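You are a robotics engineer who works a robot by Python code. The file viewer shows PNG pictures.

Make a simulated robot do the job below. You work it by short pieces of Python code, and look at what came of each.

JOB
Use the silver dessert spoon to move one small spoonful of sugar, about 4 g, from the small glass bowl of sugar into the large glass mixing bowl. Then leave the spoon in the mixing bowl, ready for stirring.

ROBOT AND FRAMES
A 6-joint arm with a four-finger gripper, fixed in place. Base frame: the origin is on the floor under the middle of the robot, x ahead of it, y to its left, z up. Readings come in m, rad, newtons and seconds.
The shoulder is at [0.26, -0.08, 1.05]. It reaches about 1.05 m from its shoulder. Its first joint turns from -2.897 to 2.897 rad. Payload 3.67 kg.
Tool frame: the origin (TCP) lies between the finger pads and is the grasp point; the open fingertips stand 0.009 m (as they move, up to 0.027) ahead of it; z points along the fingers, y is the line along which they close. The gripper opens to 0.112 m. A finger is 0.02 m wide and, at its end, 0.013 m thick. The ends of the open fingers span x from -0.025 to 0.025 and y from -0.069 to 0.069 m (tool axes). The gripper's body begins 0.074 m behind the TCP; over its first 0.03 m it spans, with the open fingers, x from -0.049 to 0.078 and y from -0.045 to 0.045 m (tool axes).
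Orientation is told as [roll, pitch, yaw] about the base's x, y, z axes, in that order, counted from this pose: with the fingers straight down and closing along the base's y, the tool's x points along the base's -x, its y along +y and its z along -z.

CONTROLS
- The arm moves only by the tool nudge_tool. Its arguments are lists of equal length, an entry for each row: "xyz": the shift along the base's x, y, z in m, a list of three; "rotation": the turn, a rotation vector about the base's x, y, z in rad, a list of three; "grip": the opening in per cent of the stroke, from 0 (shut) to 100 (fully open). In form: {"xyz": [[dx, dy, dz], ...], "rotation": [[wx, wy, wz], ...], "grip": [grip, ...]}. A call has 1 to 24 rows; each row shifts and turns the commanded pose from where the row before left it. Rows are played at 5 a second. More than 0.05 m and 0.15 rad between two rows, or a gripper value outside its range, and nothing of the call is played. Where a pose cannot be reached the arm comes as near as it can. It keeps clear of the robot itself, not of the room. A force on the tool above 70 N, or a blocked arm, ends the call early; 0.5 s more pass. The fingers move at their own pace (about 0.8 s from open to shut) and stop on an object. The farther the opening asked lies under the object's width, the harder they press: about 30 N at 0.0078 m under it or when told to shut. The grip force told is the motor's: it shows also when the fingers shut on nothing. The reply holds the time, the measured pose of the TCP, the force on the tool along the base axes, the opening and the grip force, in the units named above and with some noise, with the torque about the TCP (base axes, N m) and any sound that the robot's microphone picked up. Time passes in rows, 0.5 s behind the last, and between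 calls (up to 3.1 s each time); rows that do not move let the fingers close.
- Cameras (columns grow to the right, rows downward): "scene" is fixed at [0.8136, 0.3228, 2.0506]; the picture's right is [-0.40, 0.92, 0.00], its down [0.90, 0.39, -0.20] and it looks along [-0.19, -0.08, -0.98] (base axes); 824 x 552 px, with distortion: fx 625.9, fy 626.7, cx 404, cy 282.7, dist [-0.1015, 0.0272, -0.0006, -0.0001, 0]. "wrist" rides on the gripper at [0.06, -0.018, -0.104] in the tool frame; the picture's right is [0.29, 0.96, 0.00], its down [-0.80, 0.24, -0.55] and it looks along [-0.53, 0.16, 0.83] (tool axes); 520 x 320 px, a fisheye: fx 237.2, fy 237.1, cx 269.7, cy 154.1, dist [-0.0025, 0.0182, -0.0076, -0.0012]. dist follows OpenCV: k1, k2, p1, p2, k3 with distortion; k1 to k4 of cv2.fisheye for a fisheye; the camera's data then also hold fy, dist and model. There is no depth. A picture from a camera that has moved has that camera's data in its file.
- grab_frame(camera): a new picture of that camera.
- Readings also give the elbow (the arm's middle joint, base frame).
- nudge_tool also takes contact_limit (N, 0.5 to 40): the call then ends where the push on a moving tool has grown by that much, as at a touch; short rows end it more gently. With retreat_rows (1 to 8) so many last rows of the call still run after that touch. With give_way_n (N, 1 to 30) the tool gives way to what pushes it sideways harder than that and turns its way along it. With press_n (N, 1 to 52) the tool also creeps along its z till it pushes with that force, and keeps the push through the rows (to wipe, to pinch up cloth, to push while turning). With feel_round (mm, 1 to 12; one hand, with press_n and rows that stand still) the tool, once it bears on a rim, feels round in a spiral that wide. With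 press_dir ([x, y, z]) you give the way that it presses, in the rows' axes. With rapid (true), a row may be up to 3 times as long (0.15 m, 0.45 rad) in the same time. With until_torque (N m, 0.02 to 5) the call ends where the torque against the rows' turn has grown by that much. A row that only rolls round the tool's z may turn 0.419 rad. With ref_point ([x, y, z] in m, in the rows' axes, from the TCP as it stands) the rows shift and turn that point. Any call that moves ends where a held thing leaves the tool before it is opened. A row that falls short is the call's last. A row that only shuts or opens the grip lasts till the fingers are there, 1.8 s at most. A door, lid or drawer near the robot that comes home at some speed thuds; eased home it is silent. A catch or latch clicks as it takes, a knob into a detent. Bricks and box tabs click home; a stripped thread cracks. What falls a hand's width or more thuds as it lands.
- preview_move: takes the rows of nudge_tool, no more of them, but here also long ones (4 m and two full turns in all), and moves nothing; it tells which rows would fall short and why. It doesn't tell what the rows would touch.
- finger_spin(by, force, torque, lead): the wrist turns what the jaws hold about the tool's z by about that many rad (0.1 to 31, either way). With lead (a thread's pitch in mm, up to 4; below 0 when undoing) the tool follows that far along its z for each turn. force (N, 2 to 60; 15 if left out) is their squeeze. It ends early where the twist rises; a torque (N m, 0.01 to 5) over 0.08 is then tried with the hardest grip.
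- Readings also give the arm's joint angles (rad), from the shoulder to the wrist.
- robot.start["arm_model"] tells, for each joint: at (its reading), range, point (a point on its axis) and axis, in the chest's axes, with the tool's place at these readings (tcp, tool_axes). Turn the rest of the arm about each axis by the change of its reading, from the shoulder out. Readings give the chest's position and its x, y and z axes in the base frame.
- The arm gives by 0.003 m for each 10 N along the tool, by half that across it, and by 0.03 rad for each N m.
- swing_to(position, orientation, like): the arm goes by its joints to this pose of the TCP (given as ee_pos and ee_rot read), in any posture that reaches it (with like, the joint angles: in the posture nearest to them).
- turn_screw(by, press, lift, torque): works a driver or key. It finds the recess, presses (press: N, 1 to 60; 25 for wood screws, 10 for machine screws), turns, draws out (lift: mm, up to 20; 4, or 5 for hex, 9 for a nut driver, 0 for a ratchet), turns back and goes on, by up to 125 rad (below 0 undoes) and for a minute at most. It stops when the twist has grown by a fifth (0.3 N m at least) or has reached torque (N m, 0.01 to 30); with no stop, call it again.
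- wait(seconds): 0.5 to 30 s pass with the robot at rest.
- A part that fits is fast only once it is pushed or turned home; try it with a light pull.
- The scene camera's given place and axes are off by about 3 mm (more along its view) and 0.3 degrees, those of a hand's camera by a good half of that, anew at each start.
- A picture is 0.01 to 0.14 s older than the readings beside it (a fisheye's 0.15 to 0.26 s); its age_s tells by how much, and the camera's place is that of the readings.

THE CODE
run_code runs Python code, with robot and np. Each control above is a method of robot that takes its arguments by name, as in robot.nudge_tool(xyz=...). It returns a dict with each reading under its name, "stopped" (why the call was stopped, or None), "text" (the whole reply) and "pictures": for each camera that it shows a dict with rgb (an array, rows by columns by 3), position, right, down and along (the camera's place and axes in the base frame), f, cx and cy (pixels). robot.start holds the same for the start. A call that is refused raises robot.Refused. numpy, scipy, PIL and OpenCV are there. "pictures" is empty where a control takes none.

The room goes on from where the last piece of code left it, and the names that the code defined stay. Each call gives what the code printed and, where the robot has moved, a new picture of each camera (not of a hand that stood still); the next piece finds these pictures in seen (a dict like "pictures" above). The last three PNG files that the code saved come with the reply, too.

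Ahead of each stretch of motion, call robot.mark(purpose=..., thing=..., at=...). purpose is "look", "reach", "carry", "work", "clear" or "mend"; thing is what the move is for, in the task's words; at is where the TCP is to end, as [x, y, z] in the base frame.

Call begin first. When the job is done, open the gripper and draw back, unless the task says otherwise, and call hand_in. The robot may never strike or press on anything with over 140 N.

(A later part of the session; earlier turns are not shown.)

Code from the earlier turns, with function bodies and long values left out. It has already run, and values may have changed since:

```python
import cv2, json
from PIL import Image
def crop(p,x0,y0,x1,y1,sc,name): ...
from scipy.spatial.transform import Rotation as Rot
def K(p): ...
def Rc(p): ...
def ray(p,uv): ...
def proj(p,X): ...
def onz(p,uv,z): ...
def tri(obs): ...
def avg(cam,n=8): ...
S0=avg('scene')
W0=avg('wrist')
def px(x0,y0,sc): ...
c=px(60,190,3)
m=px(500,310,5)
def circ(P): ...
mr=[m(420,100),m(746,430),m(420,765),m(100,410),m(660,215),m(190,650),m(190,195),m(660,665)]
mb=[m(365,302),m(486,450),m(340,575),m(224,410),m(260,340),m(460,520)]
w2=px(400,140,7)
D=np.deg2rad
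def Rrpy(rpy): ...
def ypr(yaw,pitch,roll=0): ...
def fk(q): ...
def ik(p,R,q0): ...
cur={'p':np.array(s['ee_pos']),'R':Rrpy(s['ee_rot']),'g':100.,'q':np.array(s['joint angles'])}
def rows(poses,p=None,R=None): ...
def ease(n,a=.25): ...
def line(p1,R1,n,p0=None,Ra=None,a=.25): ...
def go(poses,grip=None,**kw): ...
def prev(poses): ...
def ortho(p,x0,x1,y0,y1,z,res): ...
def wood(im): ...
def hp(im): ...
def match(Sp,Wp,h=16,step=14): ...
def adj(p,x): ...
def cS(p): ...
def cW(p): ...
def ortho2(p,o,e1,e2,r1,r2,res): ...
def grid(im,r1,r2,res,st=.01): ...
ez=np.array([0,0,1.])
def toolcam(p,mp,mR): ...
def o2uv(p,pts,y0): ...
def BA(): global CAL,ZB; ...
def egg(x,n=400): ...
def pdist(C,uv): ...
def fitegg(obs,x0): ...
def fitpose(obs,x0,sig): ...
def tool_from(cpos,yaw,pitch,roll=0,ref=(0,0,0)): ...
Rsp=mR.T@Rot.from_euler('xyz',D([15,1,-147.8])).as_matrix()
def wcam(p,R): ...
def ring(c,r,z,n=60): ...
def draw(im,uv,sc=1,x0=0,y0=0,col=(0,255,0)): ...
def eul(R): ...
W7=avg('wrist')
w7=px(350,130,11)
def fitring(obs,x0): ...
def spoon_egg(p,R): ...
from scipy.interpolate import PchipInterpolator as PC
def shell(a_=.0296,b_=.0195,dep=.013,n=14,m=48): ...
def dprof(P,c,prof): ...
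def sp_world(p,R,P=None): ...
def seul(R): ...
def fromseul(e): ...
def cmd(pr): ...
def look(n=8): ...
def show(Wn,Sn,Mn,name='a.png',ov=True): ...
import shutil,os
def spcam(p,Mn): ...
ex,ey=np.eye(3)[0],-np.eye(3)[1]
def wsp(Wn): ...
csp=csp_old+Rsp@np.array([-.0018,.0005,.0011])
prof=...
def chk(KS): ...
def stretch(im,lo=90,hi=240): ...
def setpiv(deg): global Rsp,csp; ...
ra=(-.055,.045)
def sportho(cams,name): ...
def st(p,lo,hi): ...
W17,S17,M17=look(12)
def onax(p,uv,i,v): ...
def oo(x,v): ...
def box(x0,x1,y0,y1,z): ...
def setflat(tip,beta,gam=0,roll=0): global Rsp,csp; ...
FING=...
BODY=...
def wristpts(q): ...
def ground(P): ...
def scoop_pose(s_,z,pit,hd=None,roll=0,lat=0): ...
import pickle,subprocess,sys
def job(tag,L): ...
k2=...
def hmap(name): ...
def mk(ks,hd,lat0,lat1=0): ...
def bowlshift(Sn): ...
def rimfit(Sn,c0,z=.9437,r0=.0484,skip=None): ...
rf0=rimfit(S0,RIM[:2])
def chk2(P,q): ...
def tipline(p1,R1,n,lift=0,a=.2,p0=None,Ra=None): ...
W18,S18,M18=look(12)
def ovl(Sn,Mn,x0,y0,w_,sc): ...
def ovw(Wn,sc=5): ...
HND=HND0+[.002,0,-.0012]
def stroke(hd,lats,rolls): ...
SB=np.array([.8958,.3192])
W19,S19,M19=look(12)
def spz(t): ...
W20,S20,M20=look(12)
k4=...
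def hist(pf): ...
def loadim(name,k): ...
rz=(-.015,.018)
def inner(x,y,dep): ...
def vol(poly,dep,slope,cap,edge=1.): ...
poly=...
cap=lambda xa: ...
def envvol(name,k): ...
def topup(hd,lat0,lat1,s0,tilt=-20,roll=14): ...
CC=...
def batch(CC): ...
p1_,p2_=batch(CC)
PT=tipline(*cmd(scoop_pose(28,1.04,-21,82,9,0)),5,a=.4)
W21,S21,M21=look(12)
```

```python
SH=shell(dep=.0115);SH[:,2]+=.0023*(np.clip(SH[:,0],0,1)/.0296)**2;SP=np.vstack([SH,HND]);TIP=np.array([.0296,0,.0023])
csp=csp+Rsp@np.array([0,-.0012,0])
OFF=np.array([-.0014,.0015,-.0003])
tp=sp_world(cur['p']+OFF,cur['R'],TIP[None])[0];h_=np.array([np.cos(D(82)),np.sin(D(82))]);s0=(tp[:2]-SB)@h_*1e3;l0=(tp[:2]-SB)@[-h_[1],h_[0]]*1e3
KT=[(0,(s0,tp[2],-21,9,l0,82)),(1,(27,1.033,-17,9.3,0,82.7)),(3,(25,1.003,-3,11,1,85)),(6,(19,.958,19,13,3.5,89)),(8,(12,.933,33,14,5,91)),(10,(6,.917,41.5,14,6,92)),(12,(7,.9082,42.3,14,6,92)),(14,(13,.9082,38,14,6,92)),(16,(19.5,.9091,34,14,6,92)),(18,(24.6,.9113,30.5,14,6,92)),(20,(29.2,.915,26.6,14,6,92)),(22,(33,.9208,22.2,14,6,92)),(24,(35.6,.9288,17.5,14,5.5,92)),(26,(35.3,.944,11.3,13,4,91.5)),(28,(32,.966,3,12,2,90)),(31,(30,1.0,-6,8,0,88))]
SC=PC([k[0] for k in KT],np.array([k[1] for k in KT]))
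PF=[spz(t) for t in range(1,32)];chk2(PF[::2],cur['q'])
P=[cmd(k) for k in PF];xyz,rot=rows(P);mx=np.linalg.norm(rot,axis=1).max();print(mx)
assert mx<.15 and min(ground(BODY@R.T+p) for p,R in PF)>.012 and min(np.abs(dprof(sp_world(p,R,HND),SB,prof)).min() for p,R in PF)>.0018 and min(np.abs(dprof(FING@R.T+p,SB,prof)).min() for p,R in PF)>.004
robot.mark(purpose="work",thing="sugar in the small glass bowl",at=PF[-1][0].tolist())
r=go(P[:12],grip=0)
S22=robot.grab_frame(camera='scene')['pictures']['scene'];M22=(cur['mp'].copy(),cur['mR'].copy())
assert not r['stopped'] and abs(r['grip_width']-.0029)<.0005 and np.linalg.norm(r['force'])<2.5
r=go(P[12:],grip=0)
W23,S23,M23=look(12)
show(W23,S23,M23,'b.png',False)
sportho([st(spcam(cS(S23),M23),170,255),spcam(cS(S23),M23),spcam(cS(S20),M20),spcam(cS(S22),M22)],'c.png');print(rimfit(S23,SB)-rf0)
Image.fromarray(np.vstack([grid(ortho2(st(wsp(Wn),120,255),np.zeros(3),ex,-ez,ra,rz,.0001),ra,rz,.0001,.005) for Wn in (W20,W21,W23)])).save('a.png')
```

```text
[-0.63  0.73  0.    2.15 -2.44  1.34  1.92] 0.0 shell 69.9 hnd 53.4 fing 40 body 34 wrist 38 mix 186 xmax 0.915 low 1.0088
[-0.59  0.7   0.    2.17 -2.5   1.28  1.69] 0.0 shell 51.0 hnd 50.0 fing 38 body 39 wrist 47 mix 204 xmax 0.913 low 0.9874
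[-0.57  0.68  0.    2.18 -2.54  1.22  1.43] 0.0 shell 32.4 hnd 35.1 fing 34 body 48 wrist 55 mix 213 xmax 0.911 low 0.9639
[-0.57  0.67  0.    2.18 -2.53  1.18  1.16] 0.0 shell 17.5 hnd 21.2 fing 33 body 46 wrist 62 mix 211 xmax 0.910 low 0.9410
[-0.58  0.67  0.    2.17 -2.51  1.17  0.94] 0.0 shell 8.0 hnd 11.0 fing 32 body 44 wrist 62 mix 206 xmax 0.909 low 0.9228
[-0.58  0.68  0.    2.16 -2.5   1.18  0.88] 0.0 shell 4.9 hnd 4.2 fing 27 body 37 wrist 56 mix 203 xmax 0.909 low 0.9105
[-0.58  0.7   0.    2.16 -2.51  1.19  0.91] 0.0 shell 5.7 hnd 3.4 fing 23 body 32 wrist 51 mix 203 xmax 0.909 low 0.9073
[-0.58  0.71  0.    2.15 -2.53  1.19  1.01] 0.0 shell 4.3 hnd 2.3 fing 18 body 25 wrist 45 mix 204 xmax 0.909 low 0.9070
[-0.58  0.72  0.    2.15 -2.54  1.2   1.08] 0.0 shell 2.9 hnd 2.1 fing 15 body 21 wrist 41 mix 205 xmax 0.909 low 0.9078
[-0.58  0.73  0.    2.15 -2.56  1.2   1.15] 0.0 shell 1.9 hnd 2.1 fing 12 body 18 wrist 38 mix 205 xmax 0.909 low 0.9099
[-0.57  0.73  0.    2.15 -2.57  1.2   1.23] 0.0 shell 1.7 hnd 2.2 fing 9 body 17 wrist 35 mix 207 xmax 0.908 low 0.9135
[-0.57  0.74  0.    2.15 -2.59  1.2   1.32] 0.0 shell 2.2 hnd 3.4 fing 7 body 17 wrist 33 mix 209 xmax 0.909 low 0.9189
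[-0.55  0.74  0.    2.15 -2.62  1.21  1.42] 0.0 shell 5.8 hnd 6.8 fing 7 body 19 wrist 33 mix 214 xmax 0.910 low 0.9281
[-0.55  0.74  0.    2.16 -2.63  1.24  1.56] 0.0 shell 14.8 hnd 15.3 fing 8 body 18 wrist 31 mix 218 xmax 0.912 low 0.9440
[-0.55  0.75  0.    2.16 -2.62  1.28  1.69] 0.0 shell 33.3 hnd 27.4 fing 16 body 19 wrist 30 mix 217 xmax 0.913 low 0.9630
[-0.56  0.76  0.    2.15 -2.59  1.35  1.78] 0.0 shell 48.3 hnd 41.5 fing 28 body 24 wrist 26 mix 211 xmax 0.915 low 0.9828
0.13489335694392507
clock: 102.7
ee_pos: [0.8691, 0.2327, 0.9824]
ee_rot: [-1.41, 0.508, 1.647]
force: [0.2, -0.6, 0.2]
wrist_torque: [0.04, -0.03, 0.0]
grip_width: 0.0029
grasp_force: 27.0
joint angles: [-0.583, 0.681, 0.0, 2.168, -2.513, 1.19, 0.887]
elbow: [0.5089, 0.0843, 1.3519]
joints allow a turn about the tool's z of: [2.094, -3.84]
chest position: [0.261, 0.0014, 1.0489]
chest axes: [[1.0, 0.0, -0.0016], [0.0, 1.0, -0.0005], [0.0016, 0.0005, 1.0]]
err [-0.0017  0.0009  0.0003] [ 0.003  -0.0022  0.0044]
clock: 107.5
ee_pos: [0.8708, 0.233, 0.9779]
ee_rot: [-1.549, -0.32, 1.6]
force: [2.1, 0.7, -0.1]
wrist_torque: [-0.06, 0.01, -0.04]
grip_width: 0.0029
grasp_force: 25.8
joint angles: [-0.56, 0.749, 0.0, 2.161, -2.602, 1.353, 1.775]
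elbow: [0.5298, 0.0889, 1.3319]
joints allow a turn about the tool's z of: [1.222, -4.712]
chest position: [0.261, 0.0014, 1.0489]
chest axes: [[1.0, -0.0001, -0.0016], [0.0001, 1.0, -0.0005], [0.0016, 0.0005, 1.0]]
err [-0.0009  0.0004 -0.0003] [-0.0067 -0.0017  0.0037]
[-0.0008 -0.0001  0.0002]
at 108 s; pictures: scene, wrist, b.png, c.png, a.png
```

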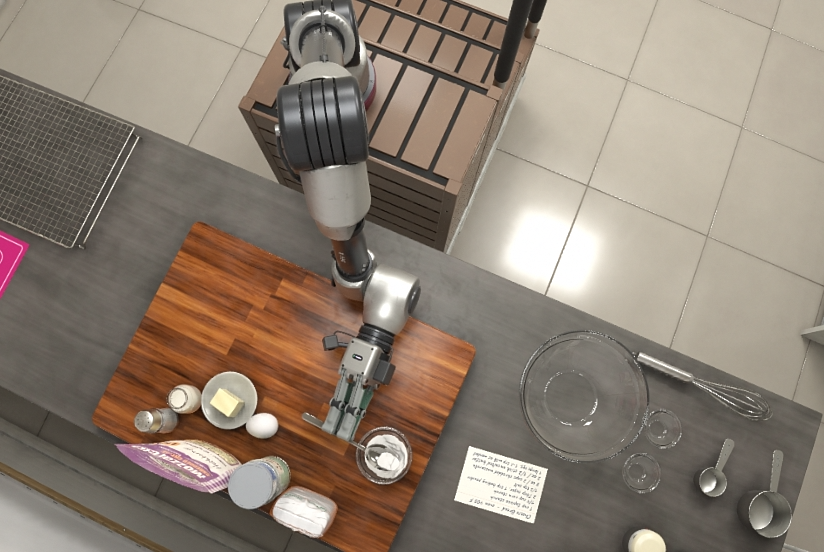

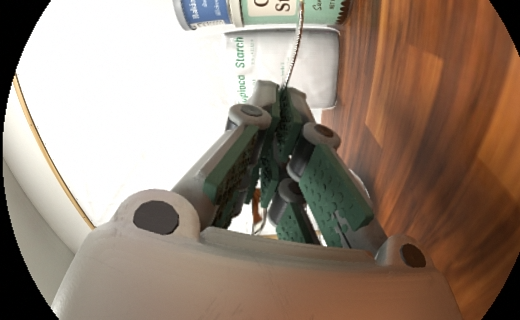

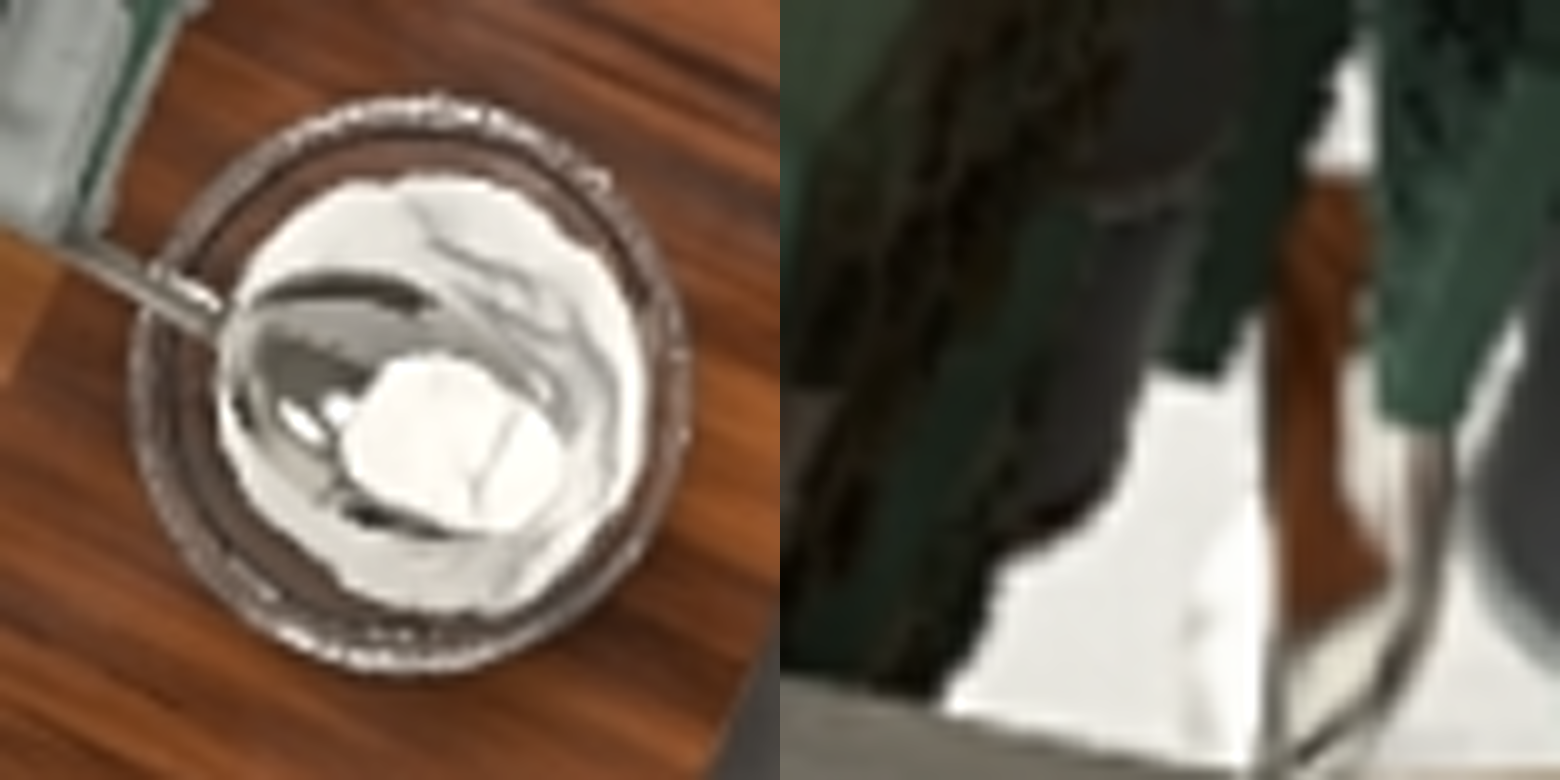

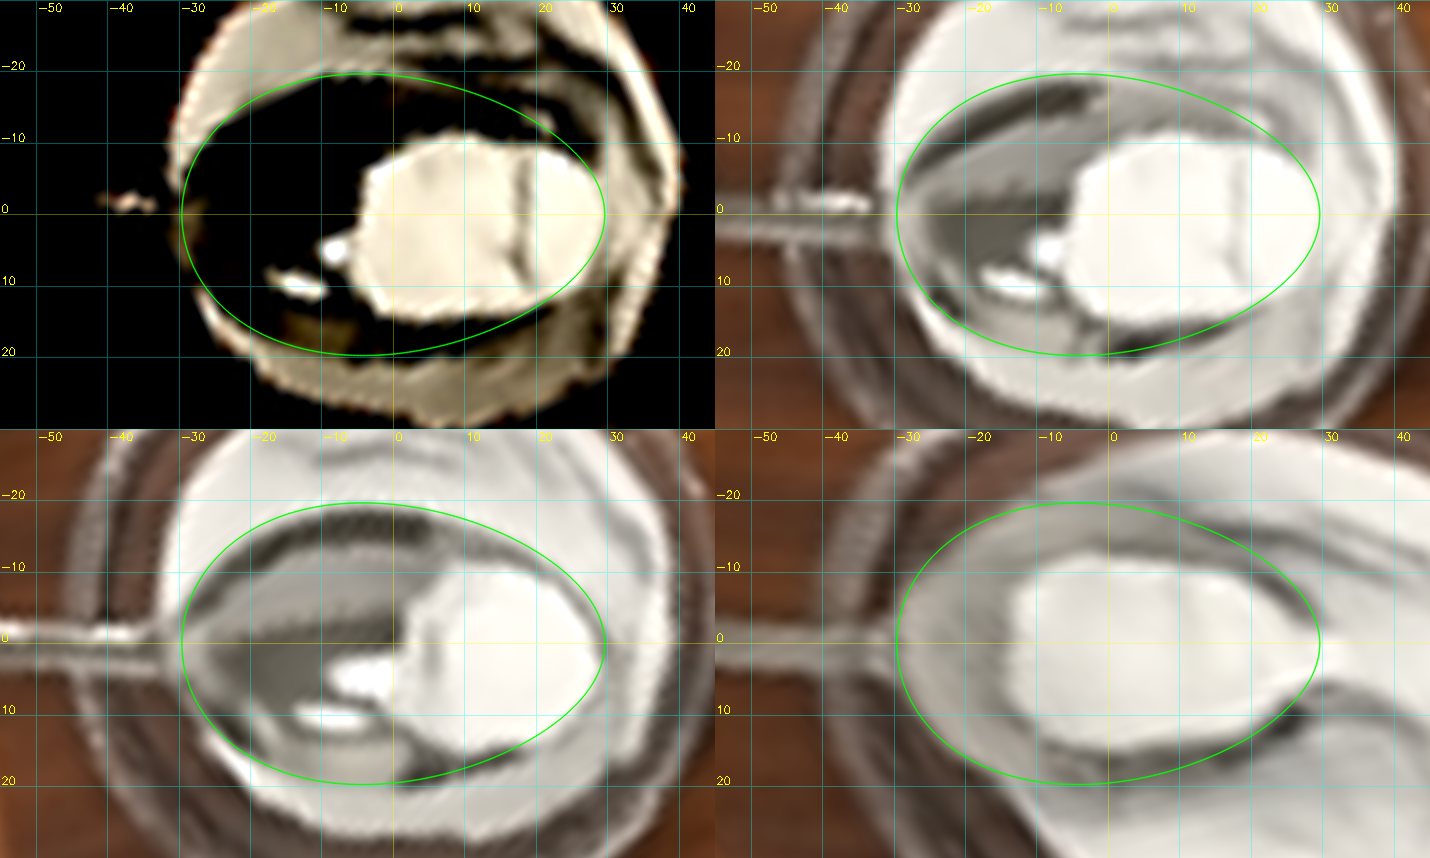

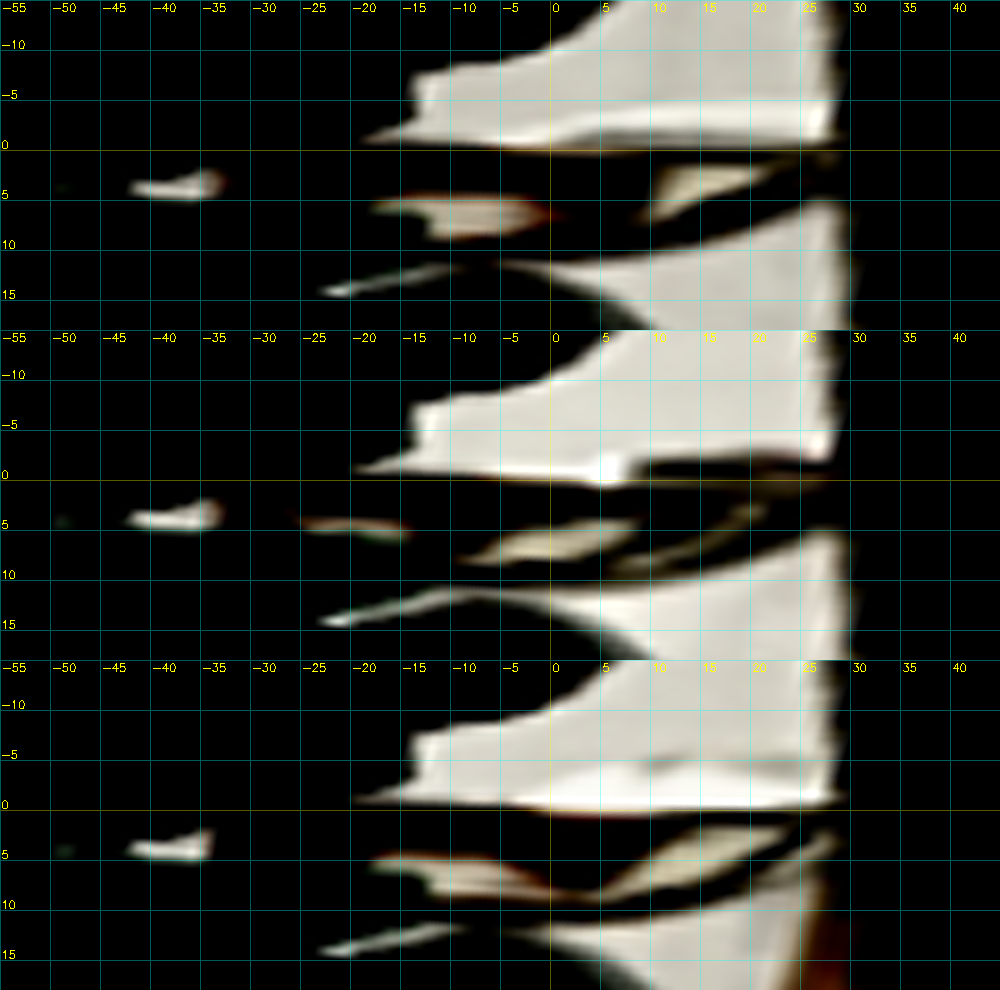

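```python
r=robot.wait(seconds=.8);print(r['force'],r.get('mean force'),r['grip_width'])
poly2=[(x,-(v-1)) for x,v in [(-6,7),(-4,-5),(1,-9),(8,-11.3),(15,-10.8),(23,-9),(27.5,-5.5),(29.5,0),(27,8),(22,11.8),(12,14),(4,14.7),(-2,13.5)]]
print([np.round(vol(poly2,9.3,sl,lambda xa:np.interp(xa,[-15,-5,0,5,12,25,40],[0,1,3,4,5,6,6])),2) for sl in (.8,1.1,1.5)])
Image.fromarray(grid(ortho2(st(wsp(W23),215,255),np.zeros(3),ex,-ez,ra,rz,.0001),ra,rz,.0001,.005)).save('a.png')
mrW=[w2(*q) for q in [(722,370),(712,430),(680,495),(630,560),(570,612),(500,655),(440,683),(700,325)]]
MIX=fitring([(cS(S0),mr),(cW(W0),mrW)],[.664,.598,.965,.113])
print('foot',circ(onz(cS(S0),mb,.864)),'paper',tri([(cW(W7),w7(1142,288)),(cS(S0),c(1183,930))]),tri([(cW(W0),w2(272,580)),(cS(S0),m(240,795))]))
silm=[w2(*q) for q in [(318,560),(322,490),(345,430),(385,370),(430,325),(490,292),(545,283),(600,290),(660,300)]]
for z in np.arange(.862,.97,.01):
    rr=np.linalg.norm(onz(cW(W0),silm,z)[:,:2]-MIX[:2],axis=1);print('%.3f %.1f'%(z,rr.min()*1e3),rr.argmin())
ims=[]
for Wn,x0,y0 in ((W0,425,165),(W17,410,225)):
    im=cv2.resize(Wn['rgb'][y0:y0+95,x0:x0+95],None,fx=8,fy=8,interpolation=cv2.INTER_CUBIC);draw(im,proj(cW(Wn),ring(MIX[:2],MIX[3],MIX[2])),8,x0,y0);ims.append(im)
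Image.fromarray(np.hstack(ims)).save('b.png')
crop(S23,400,0,824,500,2.4,'c.png')
```

```text
[0.0, -0.6, -1.5] [-0.19, 0.23, -0.5] 0.0029
[array([729.5 ,   4.74,   5.86]), array([729.5 ,   5.42,   6.  ]), array([729.5 ,   5.93,   6.11])]
[0.6633 0.5993 0.9631 0.1142] 0.43450726951057744
foot (array([0.6645, 0.6002]), np.float64(0.05078737201448414), np.float64(0.0007521286025778048)) paper (array([0.9236, 0.4702, 0.8629]), [np.float64(0.0002477392012811162), np.float64(0.0002477392012814326)]) (array([0.804 , 0.6088, 0.8621]), [np.float64(0.00029585985651625147), np.float64(0.00029585985651624274)])
0.862 41.8 3
0.872 58.0 3
0.882 73.4 2
0.892 82.6 6
0.902 91.6 7
0.912 95.2 7
0.922 102.5 7
0.932 109.8 8
0.942 113.6 8
0.952 120.9 8
0.962 131.3 8
at 109 s; pictures: scene, wrist, a.png, b.png, c.png
```

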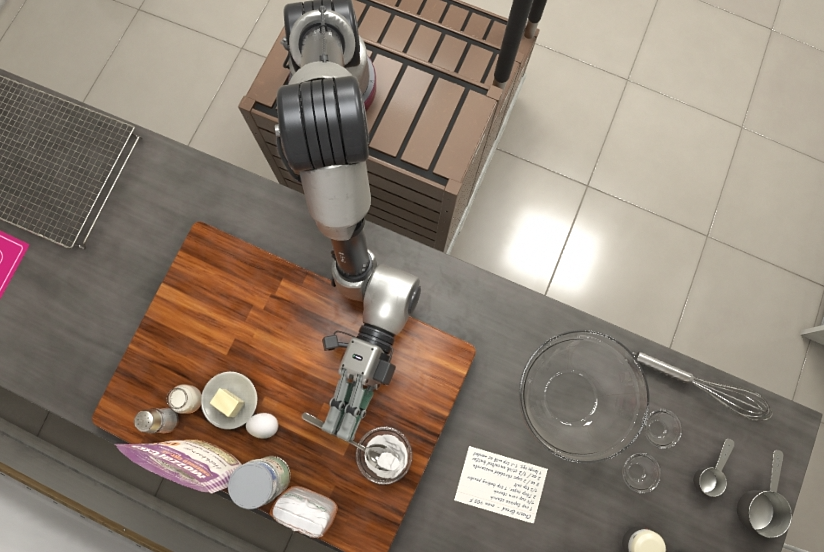

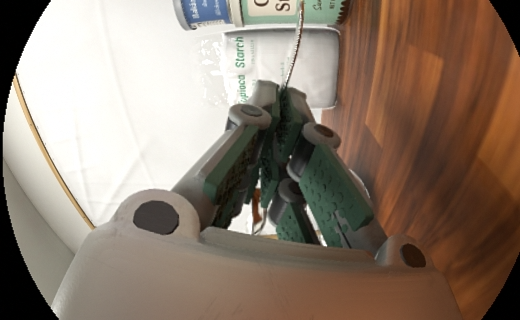

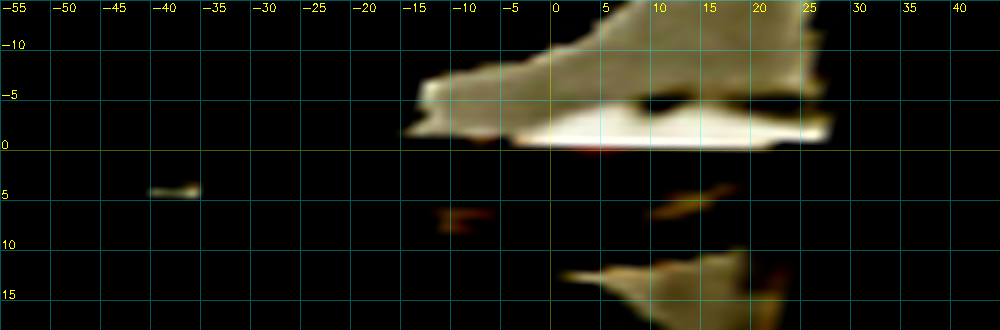

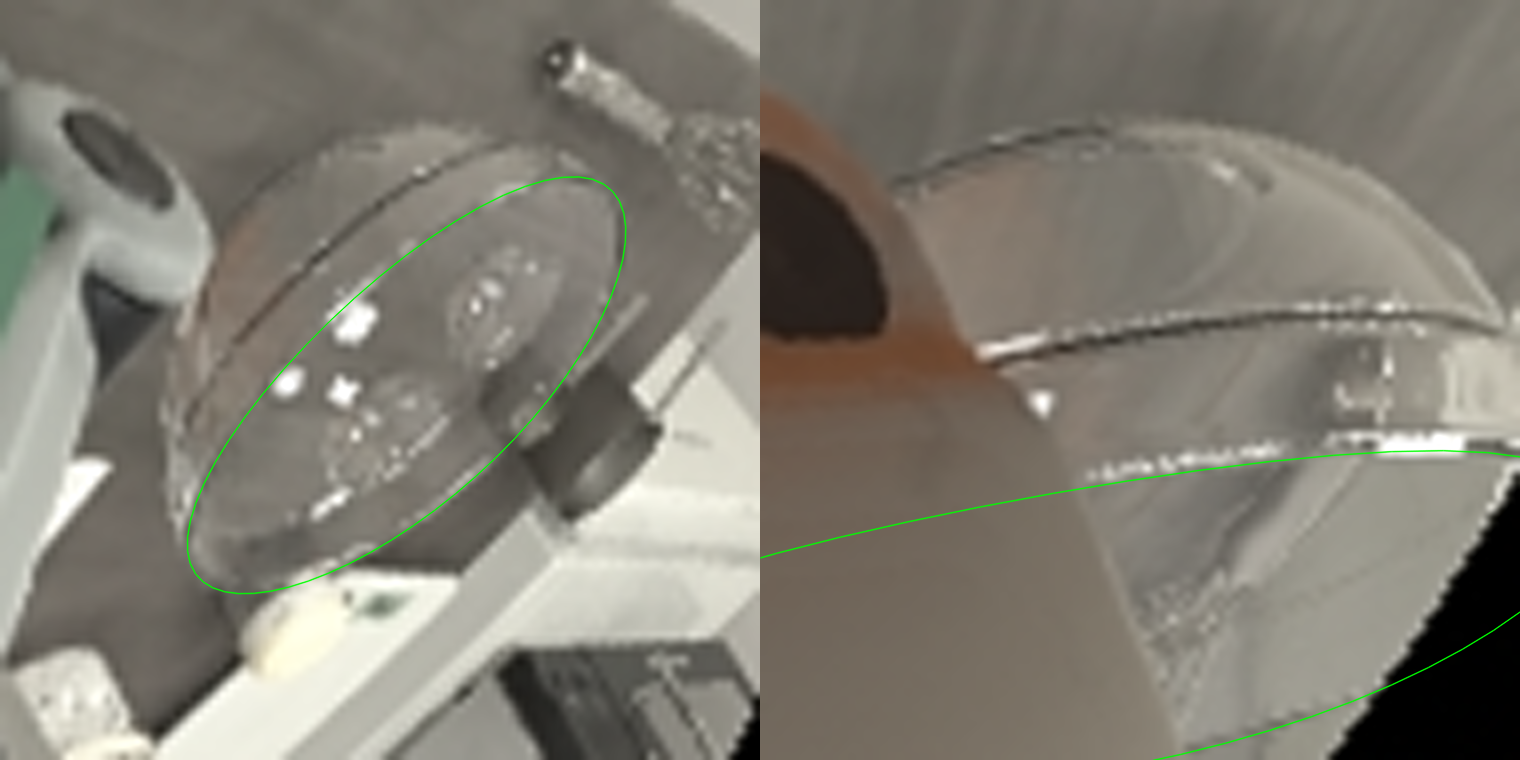

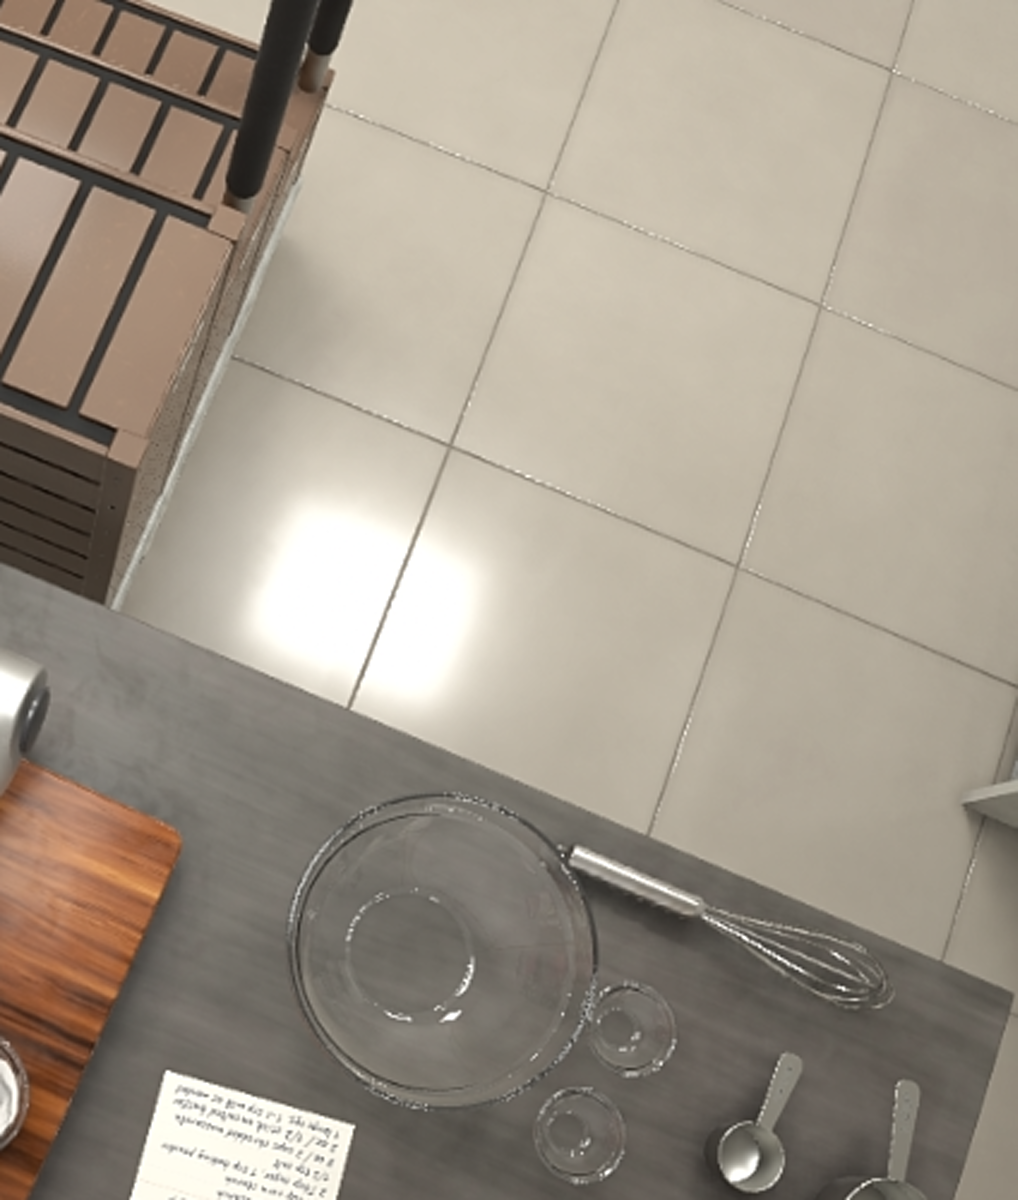

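```python
w17=px(410,225,8);sil2=[w17(x-760,y) for x,y in [(895,182),(960,152),(1040,130),(1110,122),(1190,120),(1270,133),(1350,165),(1420,215),(1475,275),(1505,320)]]
MB=np.array([.6637,.5996])
print([(round(z,3),round(np.linalg.norm(onz(cW(W17),sil2,z)[:,:2]-MB,axis=1).min()*1e3,1)) for z in np.arange(.862,.95,.01).tolist()])
print(fitring([(cS(S0),mr),(cW(W0),mrW),(cW(W17),[w17(x-760,y) for x,y in [(1100,478),(1200,466),(1280,457),(1420,452)]])],MIX))
mprof=np.array([(0,.867),(.042,.867),(.055,.873),(.069,.885),(.080,.897),(.090,.912),(.098,.927),(.104,.942),(.108,.958),(.1095,.962),(.114,.962),(.114,.955),(.109,.94)])
def mixpose(al,z,pit,hd,roll,lat,ref=None):
    h=np.array([np.cos(D(hd)),np.sin(D(hd))]);l=np.array([-h[1],h[0]]);return tool_from(np.r_[MB+h*al/1000+l*lat/1000,z],hd,pit,roll,TIP if ref is None else ref)
def handpts(op=0.):
    F=[(x,sg*(y+op/2*w_),z) for x in np.linspace(-.026,.026,7) for sg in (-1,1) for y,z,w_ in ((.0015,.027,1),(.0145,.027,1),(.015,.015,1),(.017,0,1),(.024,-.015,1),(.026,-.025,.9),(.03,-.04,.6),(.035,-.055,.3))]
    B=[(x,y,z) for x in np.linspace(-.033,.033,7) for y in np.linspace(-.046,.046,9) for z in np.linspace(-.066,-.2,14) if abs(x)>.03 or abs(y)>.04]
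    return np.vstack([F,B,BODY[18:]])
HP0,HP1=handpts(),handpts(.022)
def mchk(pr,q0,HP=HP0):
    p,R=pr;q,e=ik(p,R,q0);Sw=sp_world(p,R,SH)
    print(q.round(2),round(e,3),'shell %.1f hnd %.1f hand %.0f wrist %.0f gnd %.0f tilt %.0f'%(np.abs(dprof(Sw,MB,mprof)).min()*1e3,np.abs(dprof(sp_world(p,R,HND),MB,mprof)).min()*1e3,np.abs(dprof(HP@R.T+p,MB,mprof)).min()*1e3,np.abs(dprof(wristpts(q),MB,mprof)).min()*1e3,min(ground(wristpts(q)),ground(BODY@R.T+p))*1e3,np.degrees(np.arccos((R@Rsp)[2,2]))),p.round(3));return q
qm=np.array([-1.2,.7,0,1.9,-2.2,1.3,1.7])
for hd in (110,120,130):
    print('hd',hd);q=mchk(mixpose(10,1.05,-10,hd,5,-10),qm)
    for k in [(5,.97,22,hd,25,-15),(0,.90,46,hd,60,-20),(0,.895,46,hd,80,-20),(-5,.905,62,hd,65,-15),(-5,.905,72,hd,50,-15),(25,.878,42,hd,45,0),(25,.878,42,hd,55,0),(25,.878,42,hd,65,0)]:
        print(k,end=' ');mchk(mixpose(*k),np.array([-1.2,.8,0,1.5,-1.4,1.2,.5]),HP1)
```

```text
[(0.862, np.float64(51.5)), (0.872, np.float64(67.1)), (0.882, np.float64(80.1)), (0.892, np.float64(88.9)), (0.902, np.float64(94.7)), (0.912, np.float64(98.9)), (0.922, np.float64(102.7)), (0.932, np.float64(109.2)), (0.942, np.float64(121.5))]
[0.6633 0.5994 0.9626 0.1142] 0.42698142418679635
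[0.6633 0.5994 0.9626 0.1142]
hd 110
[-1.06  0.75  0.    2.04 -2.47  1.32  1.75] 0.0 shell 96.3 hnd 47.6 hand 13 wrist 120 gnd 82 tilt 11 [0.688 0.498 1.019]
(5, 0.97, 22, 110, 25, -15) [-1.11  0.64  0.    1.99 -2.1   0.93  0.94] 0.0 shell 59.4 hnd 39.5 hand 17 wrist 138 gnd 101 tilt 33 [0.691 0.498 1.011]
(0, 0.9, 46, 110, 60, -20) [-1.27  0.93  0.    1.26 -0.98  1.27 -0.26] 0.0 shell 30.6 hnd 24.6 hand 10 wrist 106 gnd 125 tilt 70 [0.687 0.53  0.993]
(0, 0.895, 46, 110, 80, -20) [-1.23  1.26  0.    0.48 -0.69  1.77 -0.61] 0.0 shell 25.0 hnd 24.8 hand 15 wrist 107 gnd 140 tilt 83 [0.691 0.537 0.992]
(-5, 0.905, 62, 110, 65, -15) [-1.31  1.16  0.    0.82 -1.    1.66 -0.56] 0.0 shell 37.0 hnd 57.9 hand 44 wrist 99 gnd 137 tilt 79 [0.675 0.552 1.015]
(-5, 0.905, 72, 110, 50, -15) [-1.33  1.06  0.    1.15 -1.27  1.51 -0.47] 0.0 shell 37.7 hnd 72.4 hand 35 wrist 94 gnd 111 tilt 79 [0.668 0.565 1.019]
(25, 0.878, 42, 110, 45, 0) [-1.29  0.84  0.    1.6  -1.34  1.06  0.15] 0.0 shell 8.9 hnd 9.1 hand 0 wrist 104 gnd 83 tilt 58 [0.661 0.536 0.961]
(25, 0.878, 42, 110, 55, 0) [-1.3   0.89  0.    1.41 -1.07  1.14 -0.07] 0.0 shell 8.2 hnd 10.8 hand 4 wrist 106 gnd 95 tilt 65 [0.662 0.539 0.964]
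(25, 0.878, 42, 110, 65, 0) [-1.29  0.97  0.    1.18 -0.85  1.3  -0.26] 0.0 shell 7.7 hnd 13.1 hand 7 wrist 107 gnd 107 tilt 72 [0.663 0.542 0.967]
hd 120
[-0.95  0.74  0.    2.03 -2.76  1.26  1.83] 0.0 shell 96.3 hnd 47.6 hand 13 wrist 119 gnd 70 tilt 11 [0.705 0.504 1.019]
(5, 0.97, 22, 120, 25, -15) [-1.    0.63  0.    2.   -2.41  0.82  1.05] 0.0 shell 59.4 hnd 39.5 hand 17 wrist 138 gnd 99 tilt 33 [0.708 0.504 1.011]
(0, 0.9, 46, 120, 60, -20) [-1.24  0.86  0.    1.4  -1.09  1.1  -0.28] 0.0 shell 30.6 hnd 24.6 hand 10 wrist 105 gnd 125 tilt 70 [0.699 0.535 0.993]
(0, 0.895, 46, 120, 80, -20) [-1.23  1.12  0.    0.78 -0.74  1.54 -0.63] 0.0 shell 25.0 hnd 24.8 hand 15 wrist 106 gnd 140 tilt 83 [0.701 0.542 0.992]
(-5, 0.905, 62, 120, 65, -15) [-1.3   1.03  0.    1.09 -1.09  1.45 -0.52] 0.0 shell 37.0 hnd 57.9 hand 44 wrist 100 gnd 137 tilt 79 [0.683 0.555 1.015]
(-5, 0.905, 72, 120, 50, -15) [-1.32  0.95  0.    1.37 -1.4   1.34 -0.39] 0.0 shell 37.7 hnd 72.4 hand 35 wrist 96 gnd 115 tilt 79 [0.674 0.566 1.019]
(25, 0.878, 42, 120, 45, 0) [-1.24  0.79  0.    1.73 -1.55  0.91  0.21] 0.0 shell 8.9 hnd 9.1 hand 0 wrist 105 gnd 83 tilt 58 [0.672 0.537 0.961]
(25, 0.878, 42, 120, 55, 0) [-1.27  0.83  0.    1.56 -1.22  0.98 -0.06] 0.0 shell 8.2 hnd 10.8 hand 4 wrist 106 gnd 95 tilt 65 [0.672 0.54  0.964]
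(25, 0.878, 42, 120, 65, 0) [-1.28  0.9   0.    1.34 -0.96  1.12 -0.29] 0.0 shell 7.7 hnd 13.1 hand 7 wrist 106 gnd 107 tilt 72 [0.673 0.543 0.967]
hd 130
[-0.84  0.75  0.    1.97 -3.05  1.18  1.93] 0.0 shell 96.3 hnd 47.6 hand 13 wrist 117 gnd 60 tilt 11 [0.721 0.512 1.019]
(5, 0.97, 22, 130, 25, -15) [-0.9   0.63  0.    1.95 -2.75  0.71  1.19] 0.0 shell 59.4 hnd 39.5 hand 17 wrist 139 gnd 99 tilt 33 [0.724 0.513 1.011]
(0, 0.9, 46, 130, 60, -20) [-1.21  0.81  0.    1.51 -1.22  0.93 -0.29] 0.0 shell 30.6 hnd 24.6 hand 10 wrist 105 gnd 125 tilt 70 [0.71  0.542 0.993]
(0, 0.895, 46, 130, 80, -20) [-1.23  1.04  0.    0.95 -0.79  1.36 -0.69] 0.0 shell 25.0 hnd 24.8 hand 15 wrist 105 gnd 140 tilt 83 [0.711 0.55  0.992]
(-5, 0.905, 62, 130, 65, -15) [-1.29  0.94  0.    1.29 -1.2   1.26 -0.49] 0.0 shell 37.0 hnd 57.9 hand 44 wrist 101 gnd 137 tilt 79 [0.691 0.559 1.015]
(-5, 0.905, 72, 130, 50, -15) [-1.28  0.87  0.    1.54 -1.57  1.19 -0.31] 0.0 shell 37.7 hnd 72.4 hand 35 wrist 98 gnd 119 tilt 79 [0.679 0.568 1.019]
(25, 0.878, 42, 130, 45, 0) [-1.17  0.74  0.    1.82 -1.81  0.77  0.29] 0.0 shell 8.9 hnd 9.1 hand 0 wrist 106 gnd 83 tilt 58 [0.683 0.539 0.961]
(25, 0.878, 42, 130, 55, 0) [-1.22  0.77  0.    1.67 -1.41  0.82 -0.03] 0.0 shell 8.2 hnd 10.8 hand 4 wrist 107 gnd 95 tilt 65 [0.682 0.542 0.964]
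(25, 0.878, 42, 130, 65, 0) [-1.25  0.84  0.    1.47 -1.07  0.95 -0.31] 0.0 shell 7.7 hnd 13.1 hand 7 wrist 105 gnd 107 tilt 72 [0.682 0.546 0.967]
at 109 s; pictures: none, as the robot has not moved
```

```python
p1,R1=mixpose(8,1.06,-10,115,6,-12)
PT=tipline(p1,R1,15,lift=.018,a=.3);q=cur['q']
for k in PT[::2]: q=mchk(k,q)
print(min(np.abs(dprof(HP0@R.T+p,SB,prof)).min() for p,R in PT))
xyz,rot=rows(PT);t=robot.preview_move(xyz=xyz,rotation=rot,grip=[0]*15)['text'];print(t);assert 'every row' in t
assert min((HP0@R.T+p)[np.linalg.norm((HP0@R.T+p)[:,:2]-MB,axis=1)<.13][:,2].min(initial=9) for p,R in PT)>.975
robot.mark(purpose="carry",thing="spoonful of sugar",at=p1.tolist())
r=go(PT,grip=0)
W24,S24,M24=look(12)
sportho([st(spcam(cS(S24),M24),170,255),spcam(cS(S24),M24)],'c.png');print(spcam(cS(S24),M24)['position'])
crop(S24,320,300,700,530,4,'a.png')
Image.fromarray(grid(ortho2(wsp(W24),np.zeros(3),ex,-ez,ra,rz,.0001),ra,rz,.0001,.005)).save('b.png')
```

```text
[-0.56  0.75  0.    2.15 -2.6   1.35  1.78] 0.0 shell 227.0 hnd 266.4 hand 207 wrist 213 gnd 25 tilt 10 [0.87  0.235 0.979]
[-0.6   0.73  0.    2.16 -2.6   1.34  1.78] 0.0 shell 200.7 hnd 240.1 hand 190 wrist 200 gnd 34 tilt 10 [0.855 0.257 0.988]
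[-0.68  0.7   0.    2.18 -2.6   1.32  1.78] 0.0 shell 152.3 hnd 189.4 hand 158 wrist 179 gnd 50 tilt 10 [0.826 0.3   1.005]
[-0.76  0.67  0.    2.17 -2.6   1.3   1.78] 0.0 shell 107.3 hnd 137.4 hand 115 wrist 159 gnd 63 tilt 11 [0.794 0.35  1.019]
[-0.85  0.67  0.    2.14 -2.6   1.28  1.78] 0.0 shell 80.2 hnd 96.3 hand 71 wrist 143 gnd 71 tilt 11 [0.761 0.401 1.027]
[-0.93  0.68  0.    2.1  -2.61  1.27  1.78] 0.0 shell 79.8 hnd 79.6 hand 40 wrist 131 gnd 72 tilt 11 [0.728 0.453 1.03 ]
[-0.98  0.7   0.    2.06 -2.61  1.25  1.78] 0.0 shell 95.0 hnd 63.1 hand 28 wrist 125 gnd 79 tilt 12 [0.707 0.488 1.029]
[-0.99  0.71  0.    2.04 -2.62  1.25  1.78] 0.0 shell 102.7 hnd 57.7 hand 24 wrist 124 gnd 84 tilt 12 [0.699 0.499 1.029]
0.028351494580414346
every row is in reach
clock: 112.4
ee_pos: [0.698, 0.4995, 1.0299]
ee_rot: [-1.589, -0.395, 2.079]
force: [0.3, -0.6, -0.8]
wrist_torque: [-0.01, -0.01, -0.02]
grip_width: 0.0029
grasp_force: 26.4
joint angles: [-0.998, 0.703, 0.0, 2.053, -2.615, 1.251, 1.777]
elbow: [0.4253, 0.1765, 1.348]
joints allow a turn about the tool's z of: [1.222, -4.712]
chest position: [0.2608, 0.002, 1.049]
chest axes: [[1.0, 0.0, -0.0014], [0.0, 1.0, -0.001], [0.0014, 0.001, 1.0]]
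err [-0.0013  0.0002  0.0008] [0.0007 0.0005 0.0021]
[-0.1155  0.0991  1.031 ]
at 112 s; pictures: scene, wrist, c.png, a.png, b.png
```

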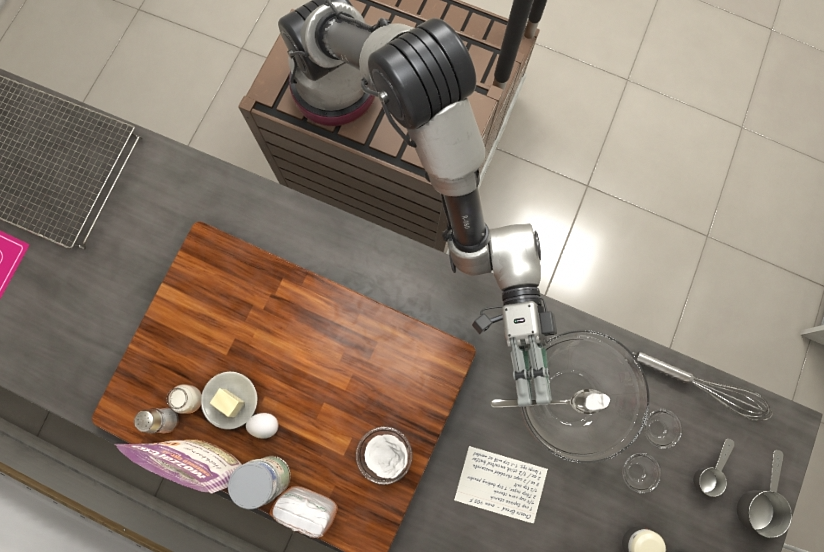

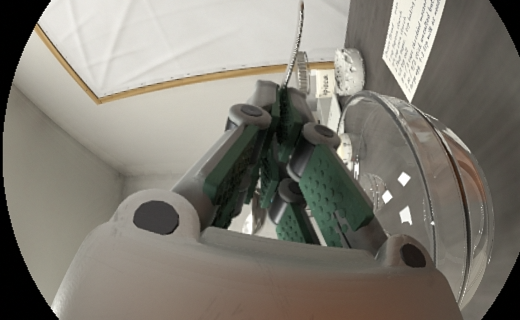

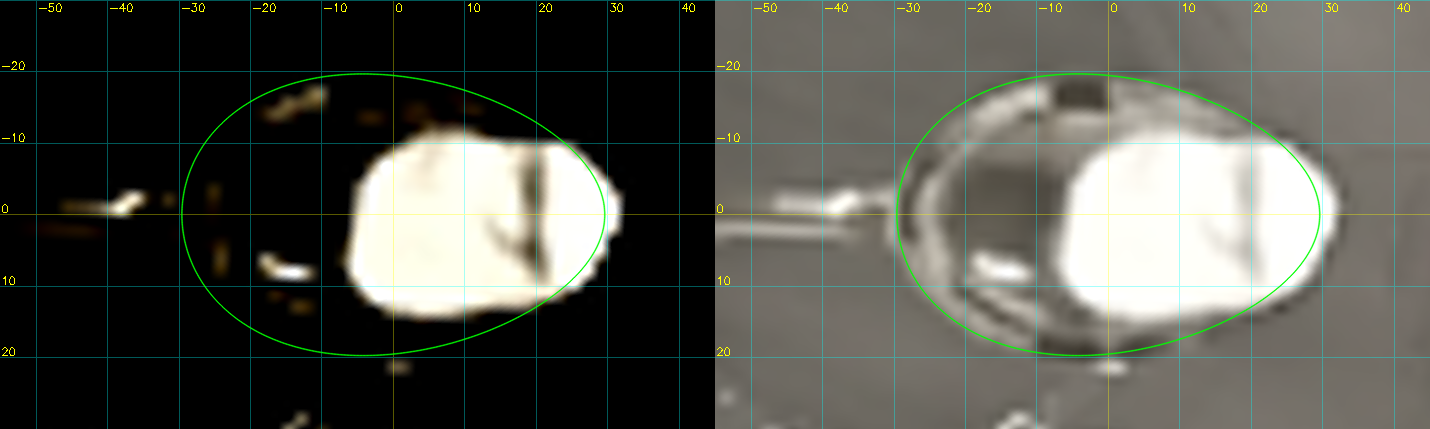

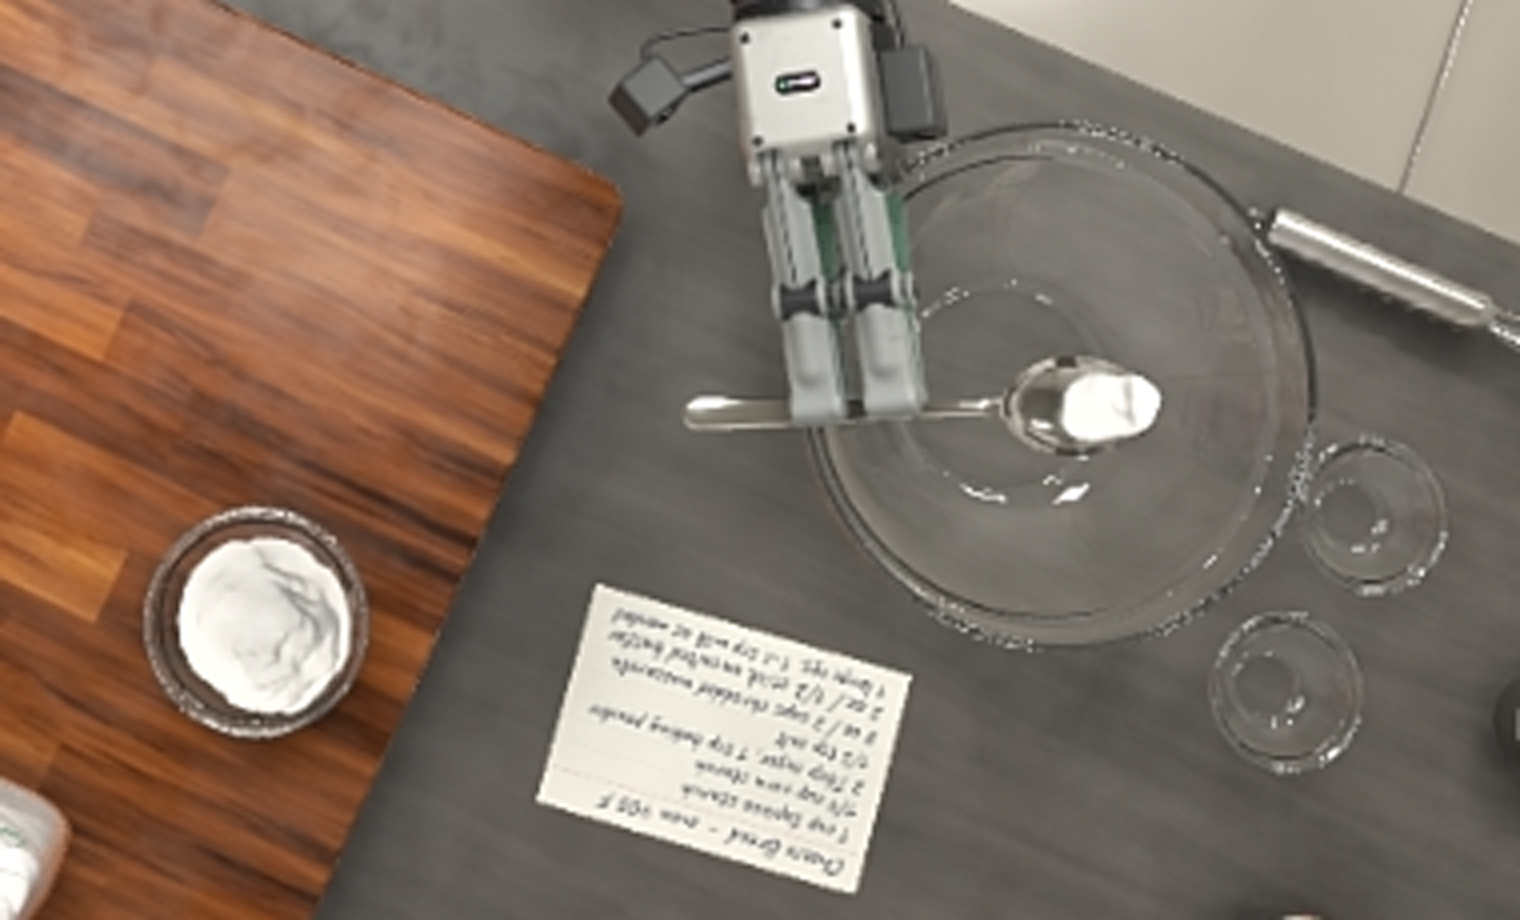

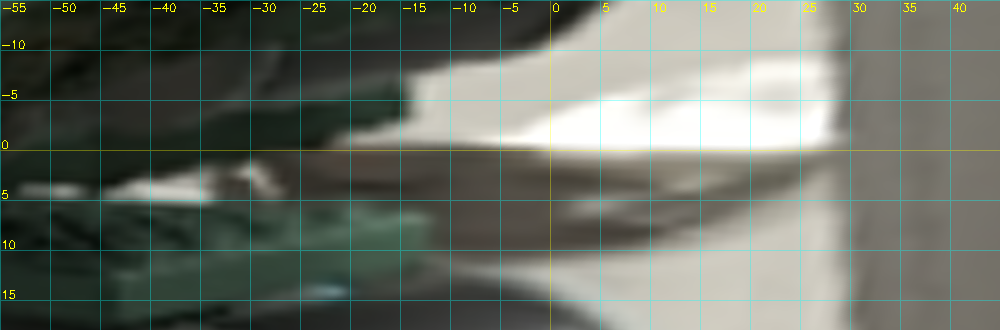

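```python
im=cv2.resize(W24['rgb'][70:320,320:520],None,fx=5,fy=5,interpolation=cv2.INTER_CUBIC)
for rr,zz,col in [(.1142,.9622,(0,255,0)),(.1095,.9622,(255,255,0)),(.111,.94,(255,0,0)),(.051,.862,(0,0,255)),(.067,.872,(0,0,255)),(.079,.882,(0,0,255)),(.094,.902,(0,0,255))]: draw(im,proj(cW(W24),ring(MB,rr,zz,200)),5,320,70,col)
Image.fromarray(im).save('a.png');crop(W24,320,70,520,320,5,'b.png')
im=cv2.resize(S24['rgb'][330:430,480:620],None,fx=10,fy=10,interpolation=cv2.INTER_CUBIC)
for H_ in (HND[:50],HND[100:150]): draw(im,proj(cS(S24),sp_world(*M24,H_)),10,480,330,(255,0,0))
draw(im,proj(cS(S24),spoon_egg(*M24)),10,480,330);draw(im,proj(cS(S24),box(-.025,.025,-.0145,.0145,.026)@M24[1].T+M24[0]),10,480,330,(0,0,255))
Image.fromarray(im).save('c.png')
print(sp_world(np.zeros(3),np.eye(3),(HND[:50:5]+HND[150::5])/2))
```

```text
[[ 0.0711 -0.006   0.0154]
 [ 0.058  -0.0036  0.0163]
 [ 0.0448 -0.0014  0.0173]
 [ 0.0313 -0.0005  0.0184]
 [ 0.0177 -0.0002  0.0195]
 [ 0.0041 -0.0001  0.0207]
 [-0.0095 -0.0001  0.0219]
 [-0.0232 -0.0001  0.0231]
 [-0.0366  0.0007  0.0242]
 [-0.0498  0.003   0.0251]]
at 112 s; pictures: a.png, b.png, c.png
```

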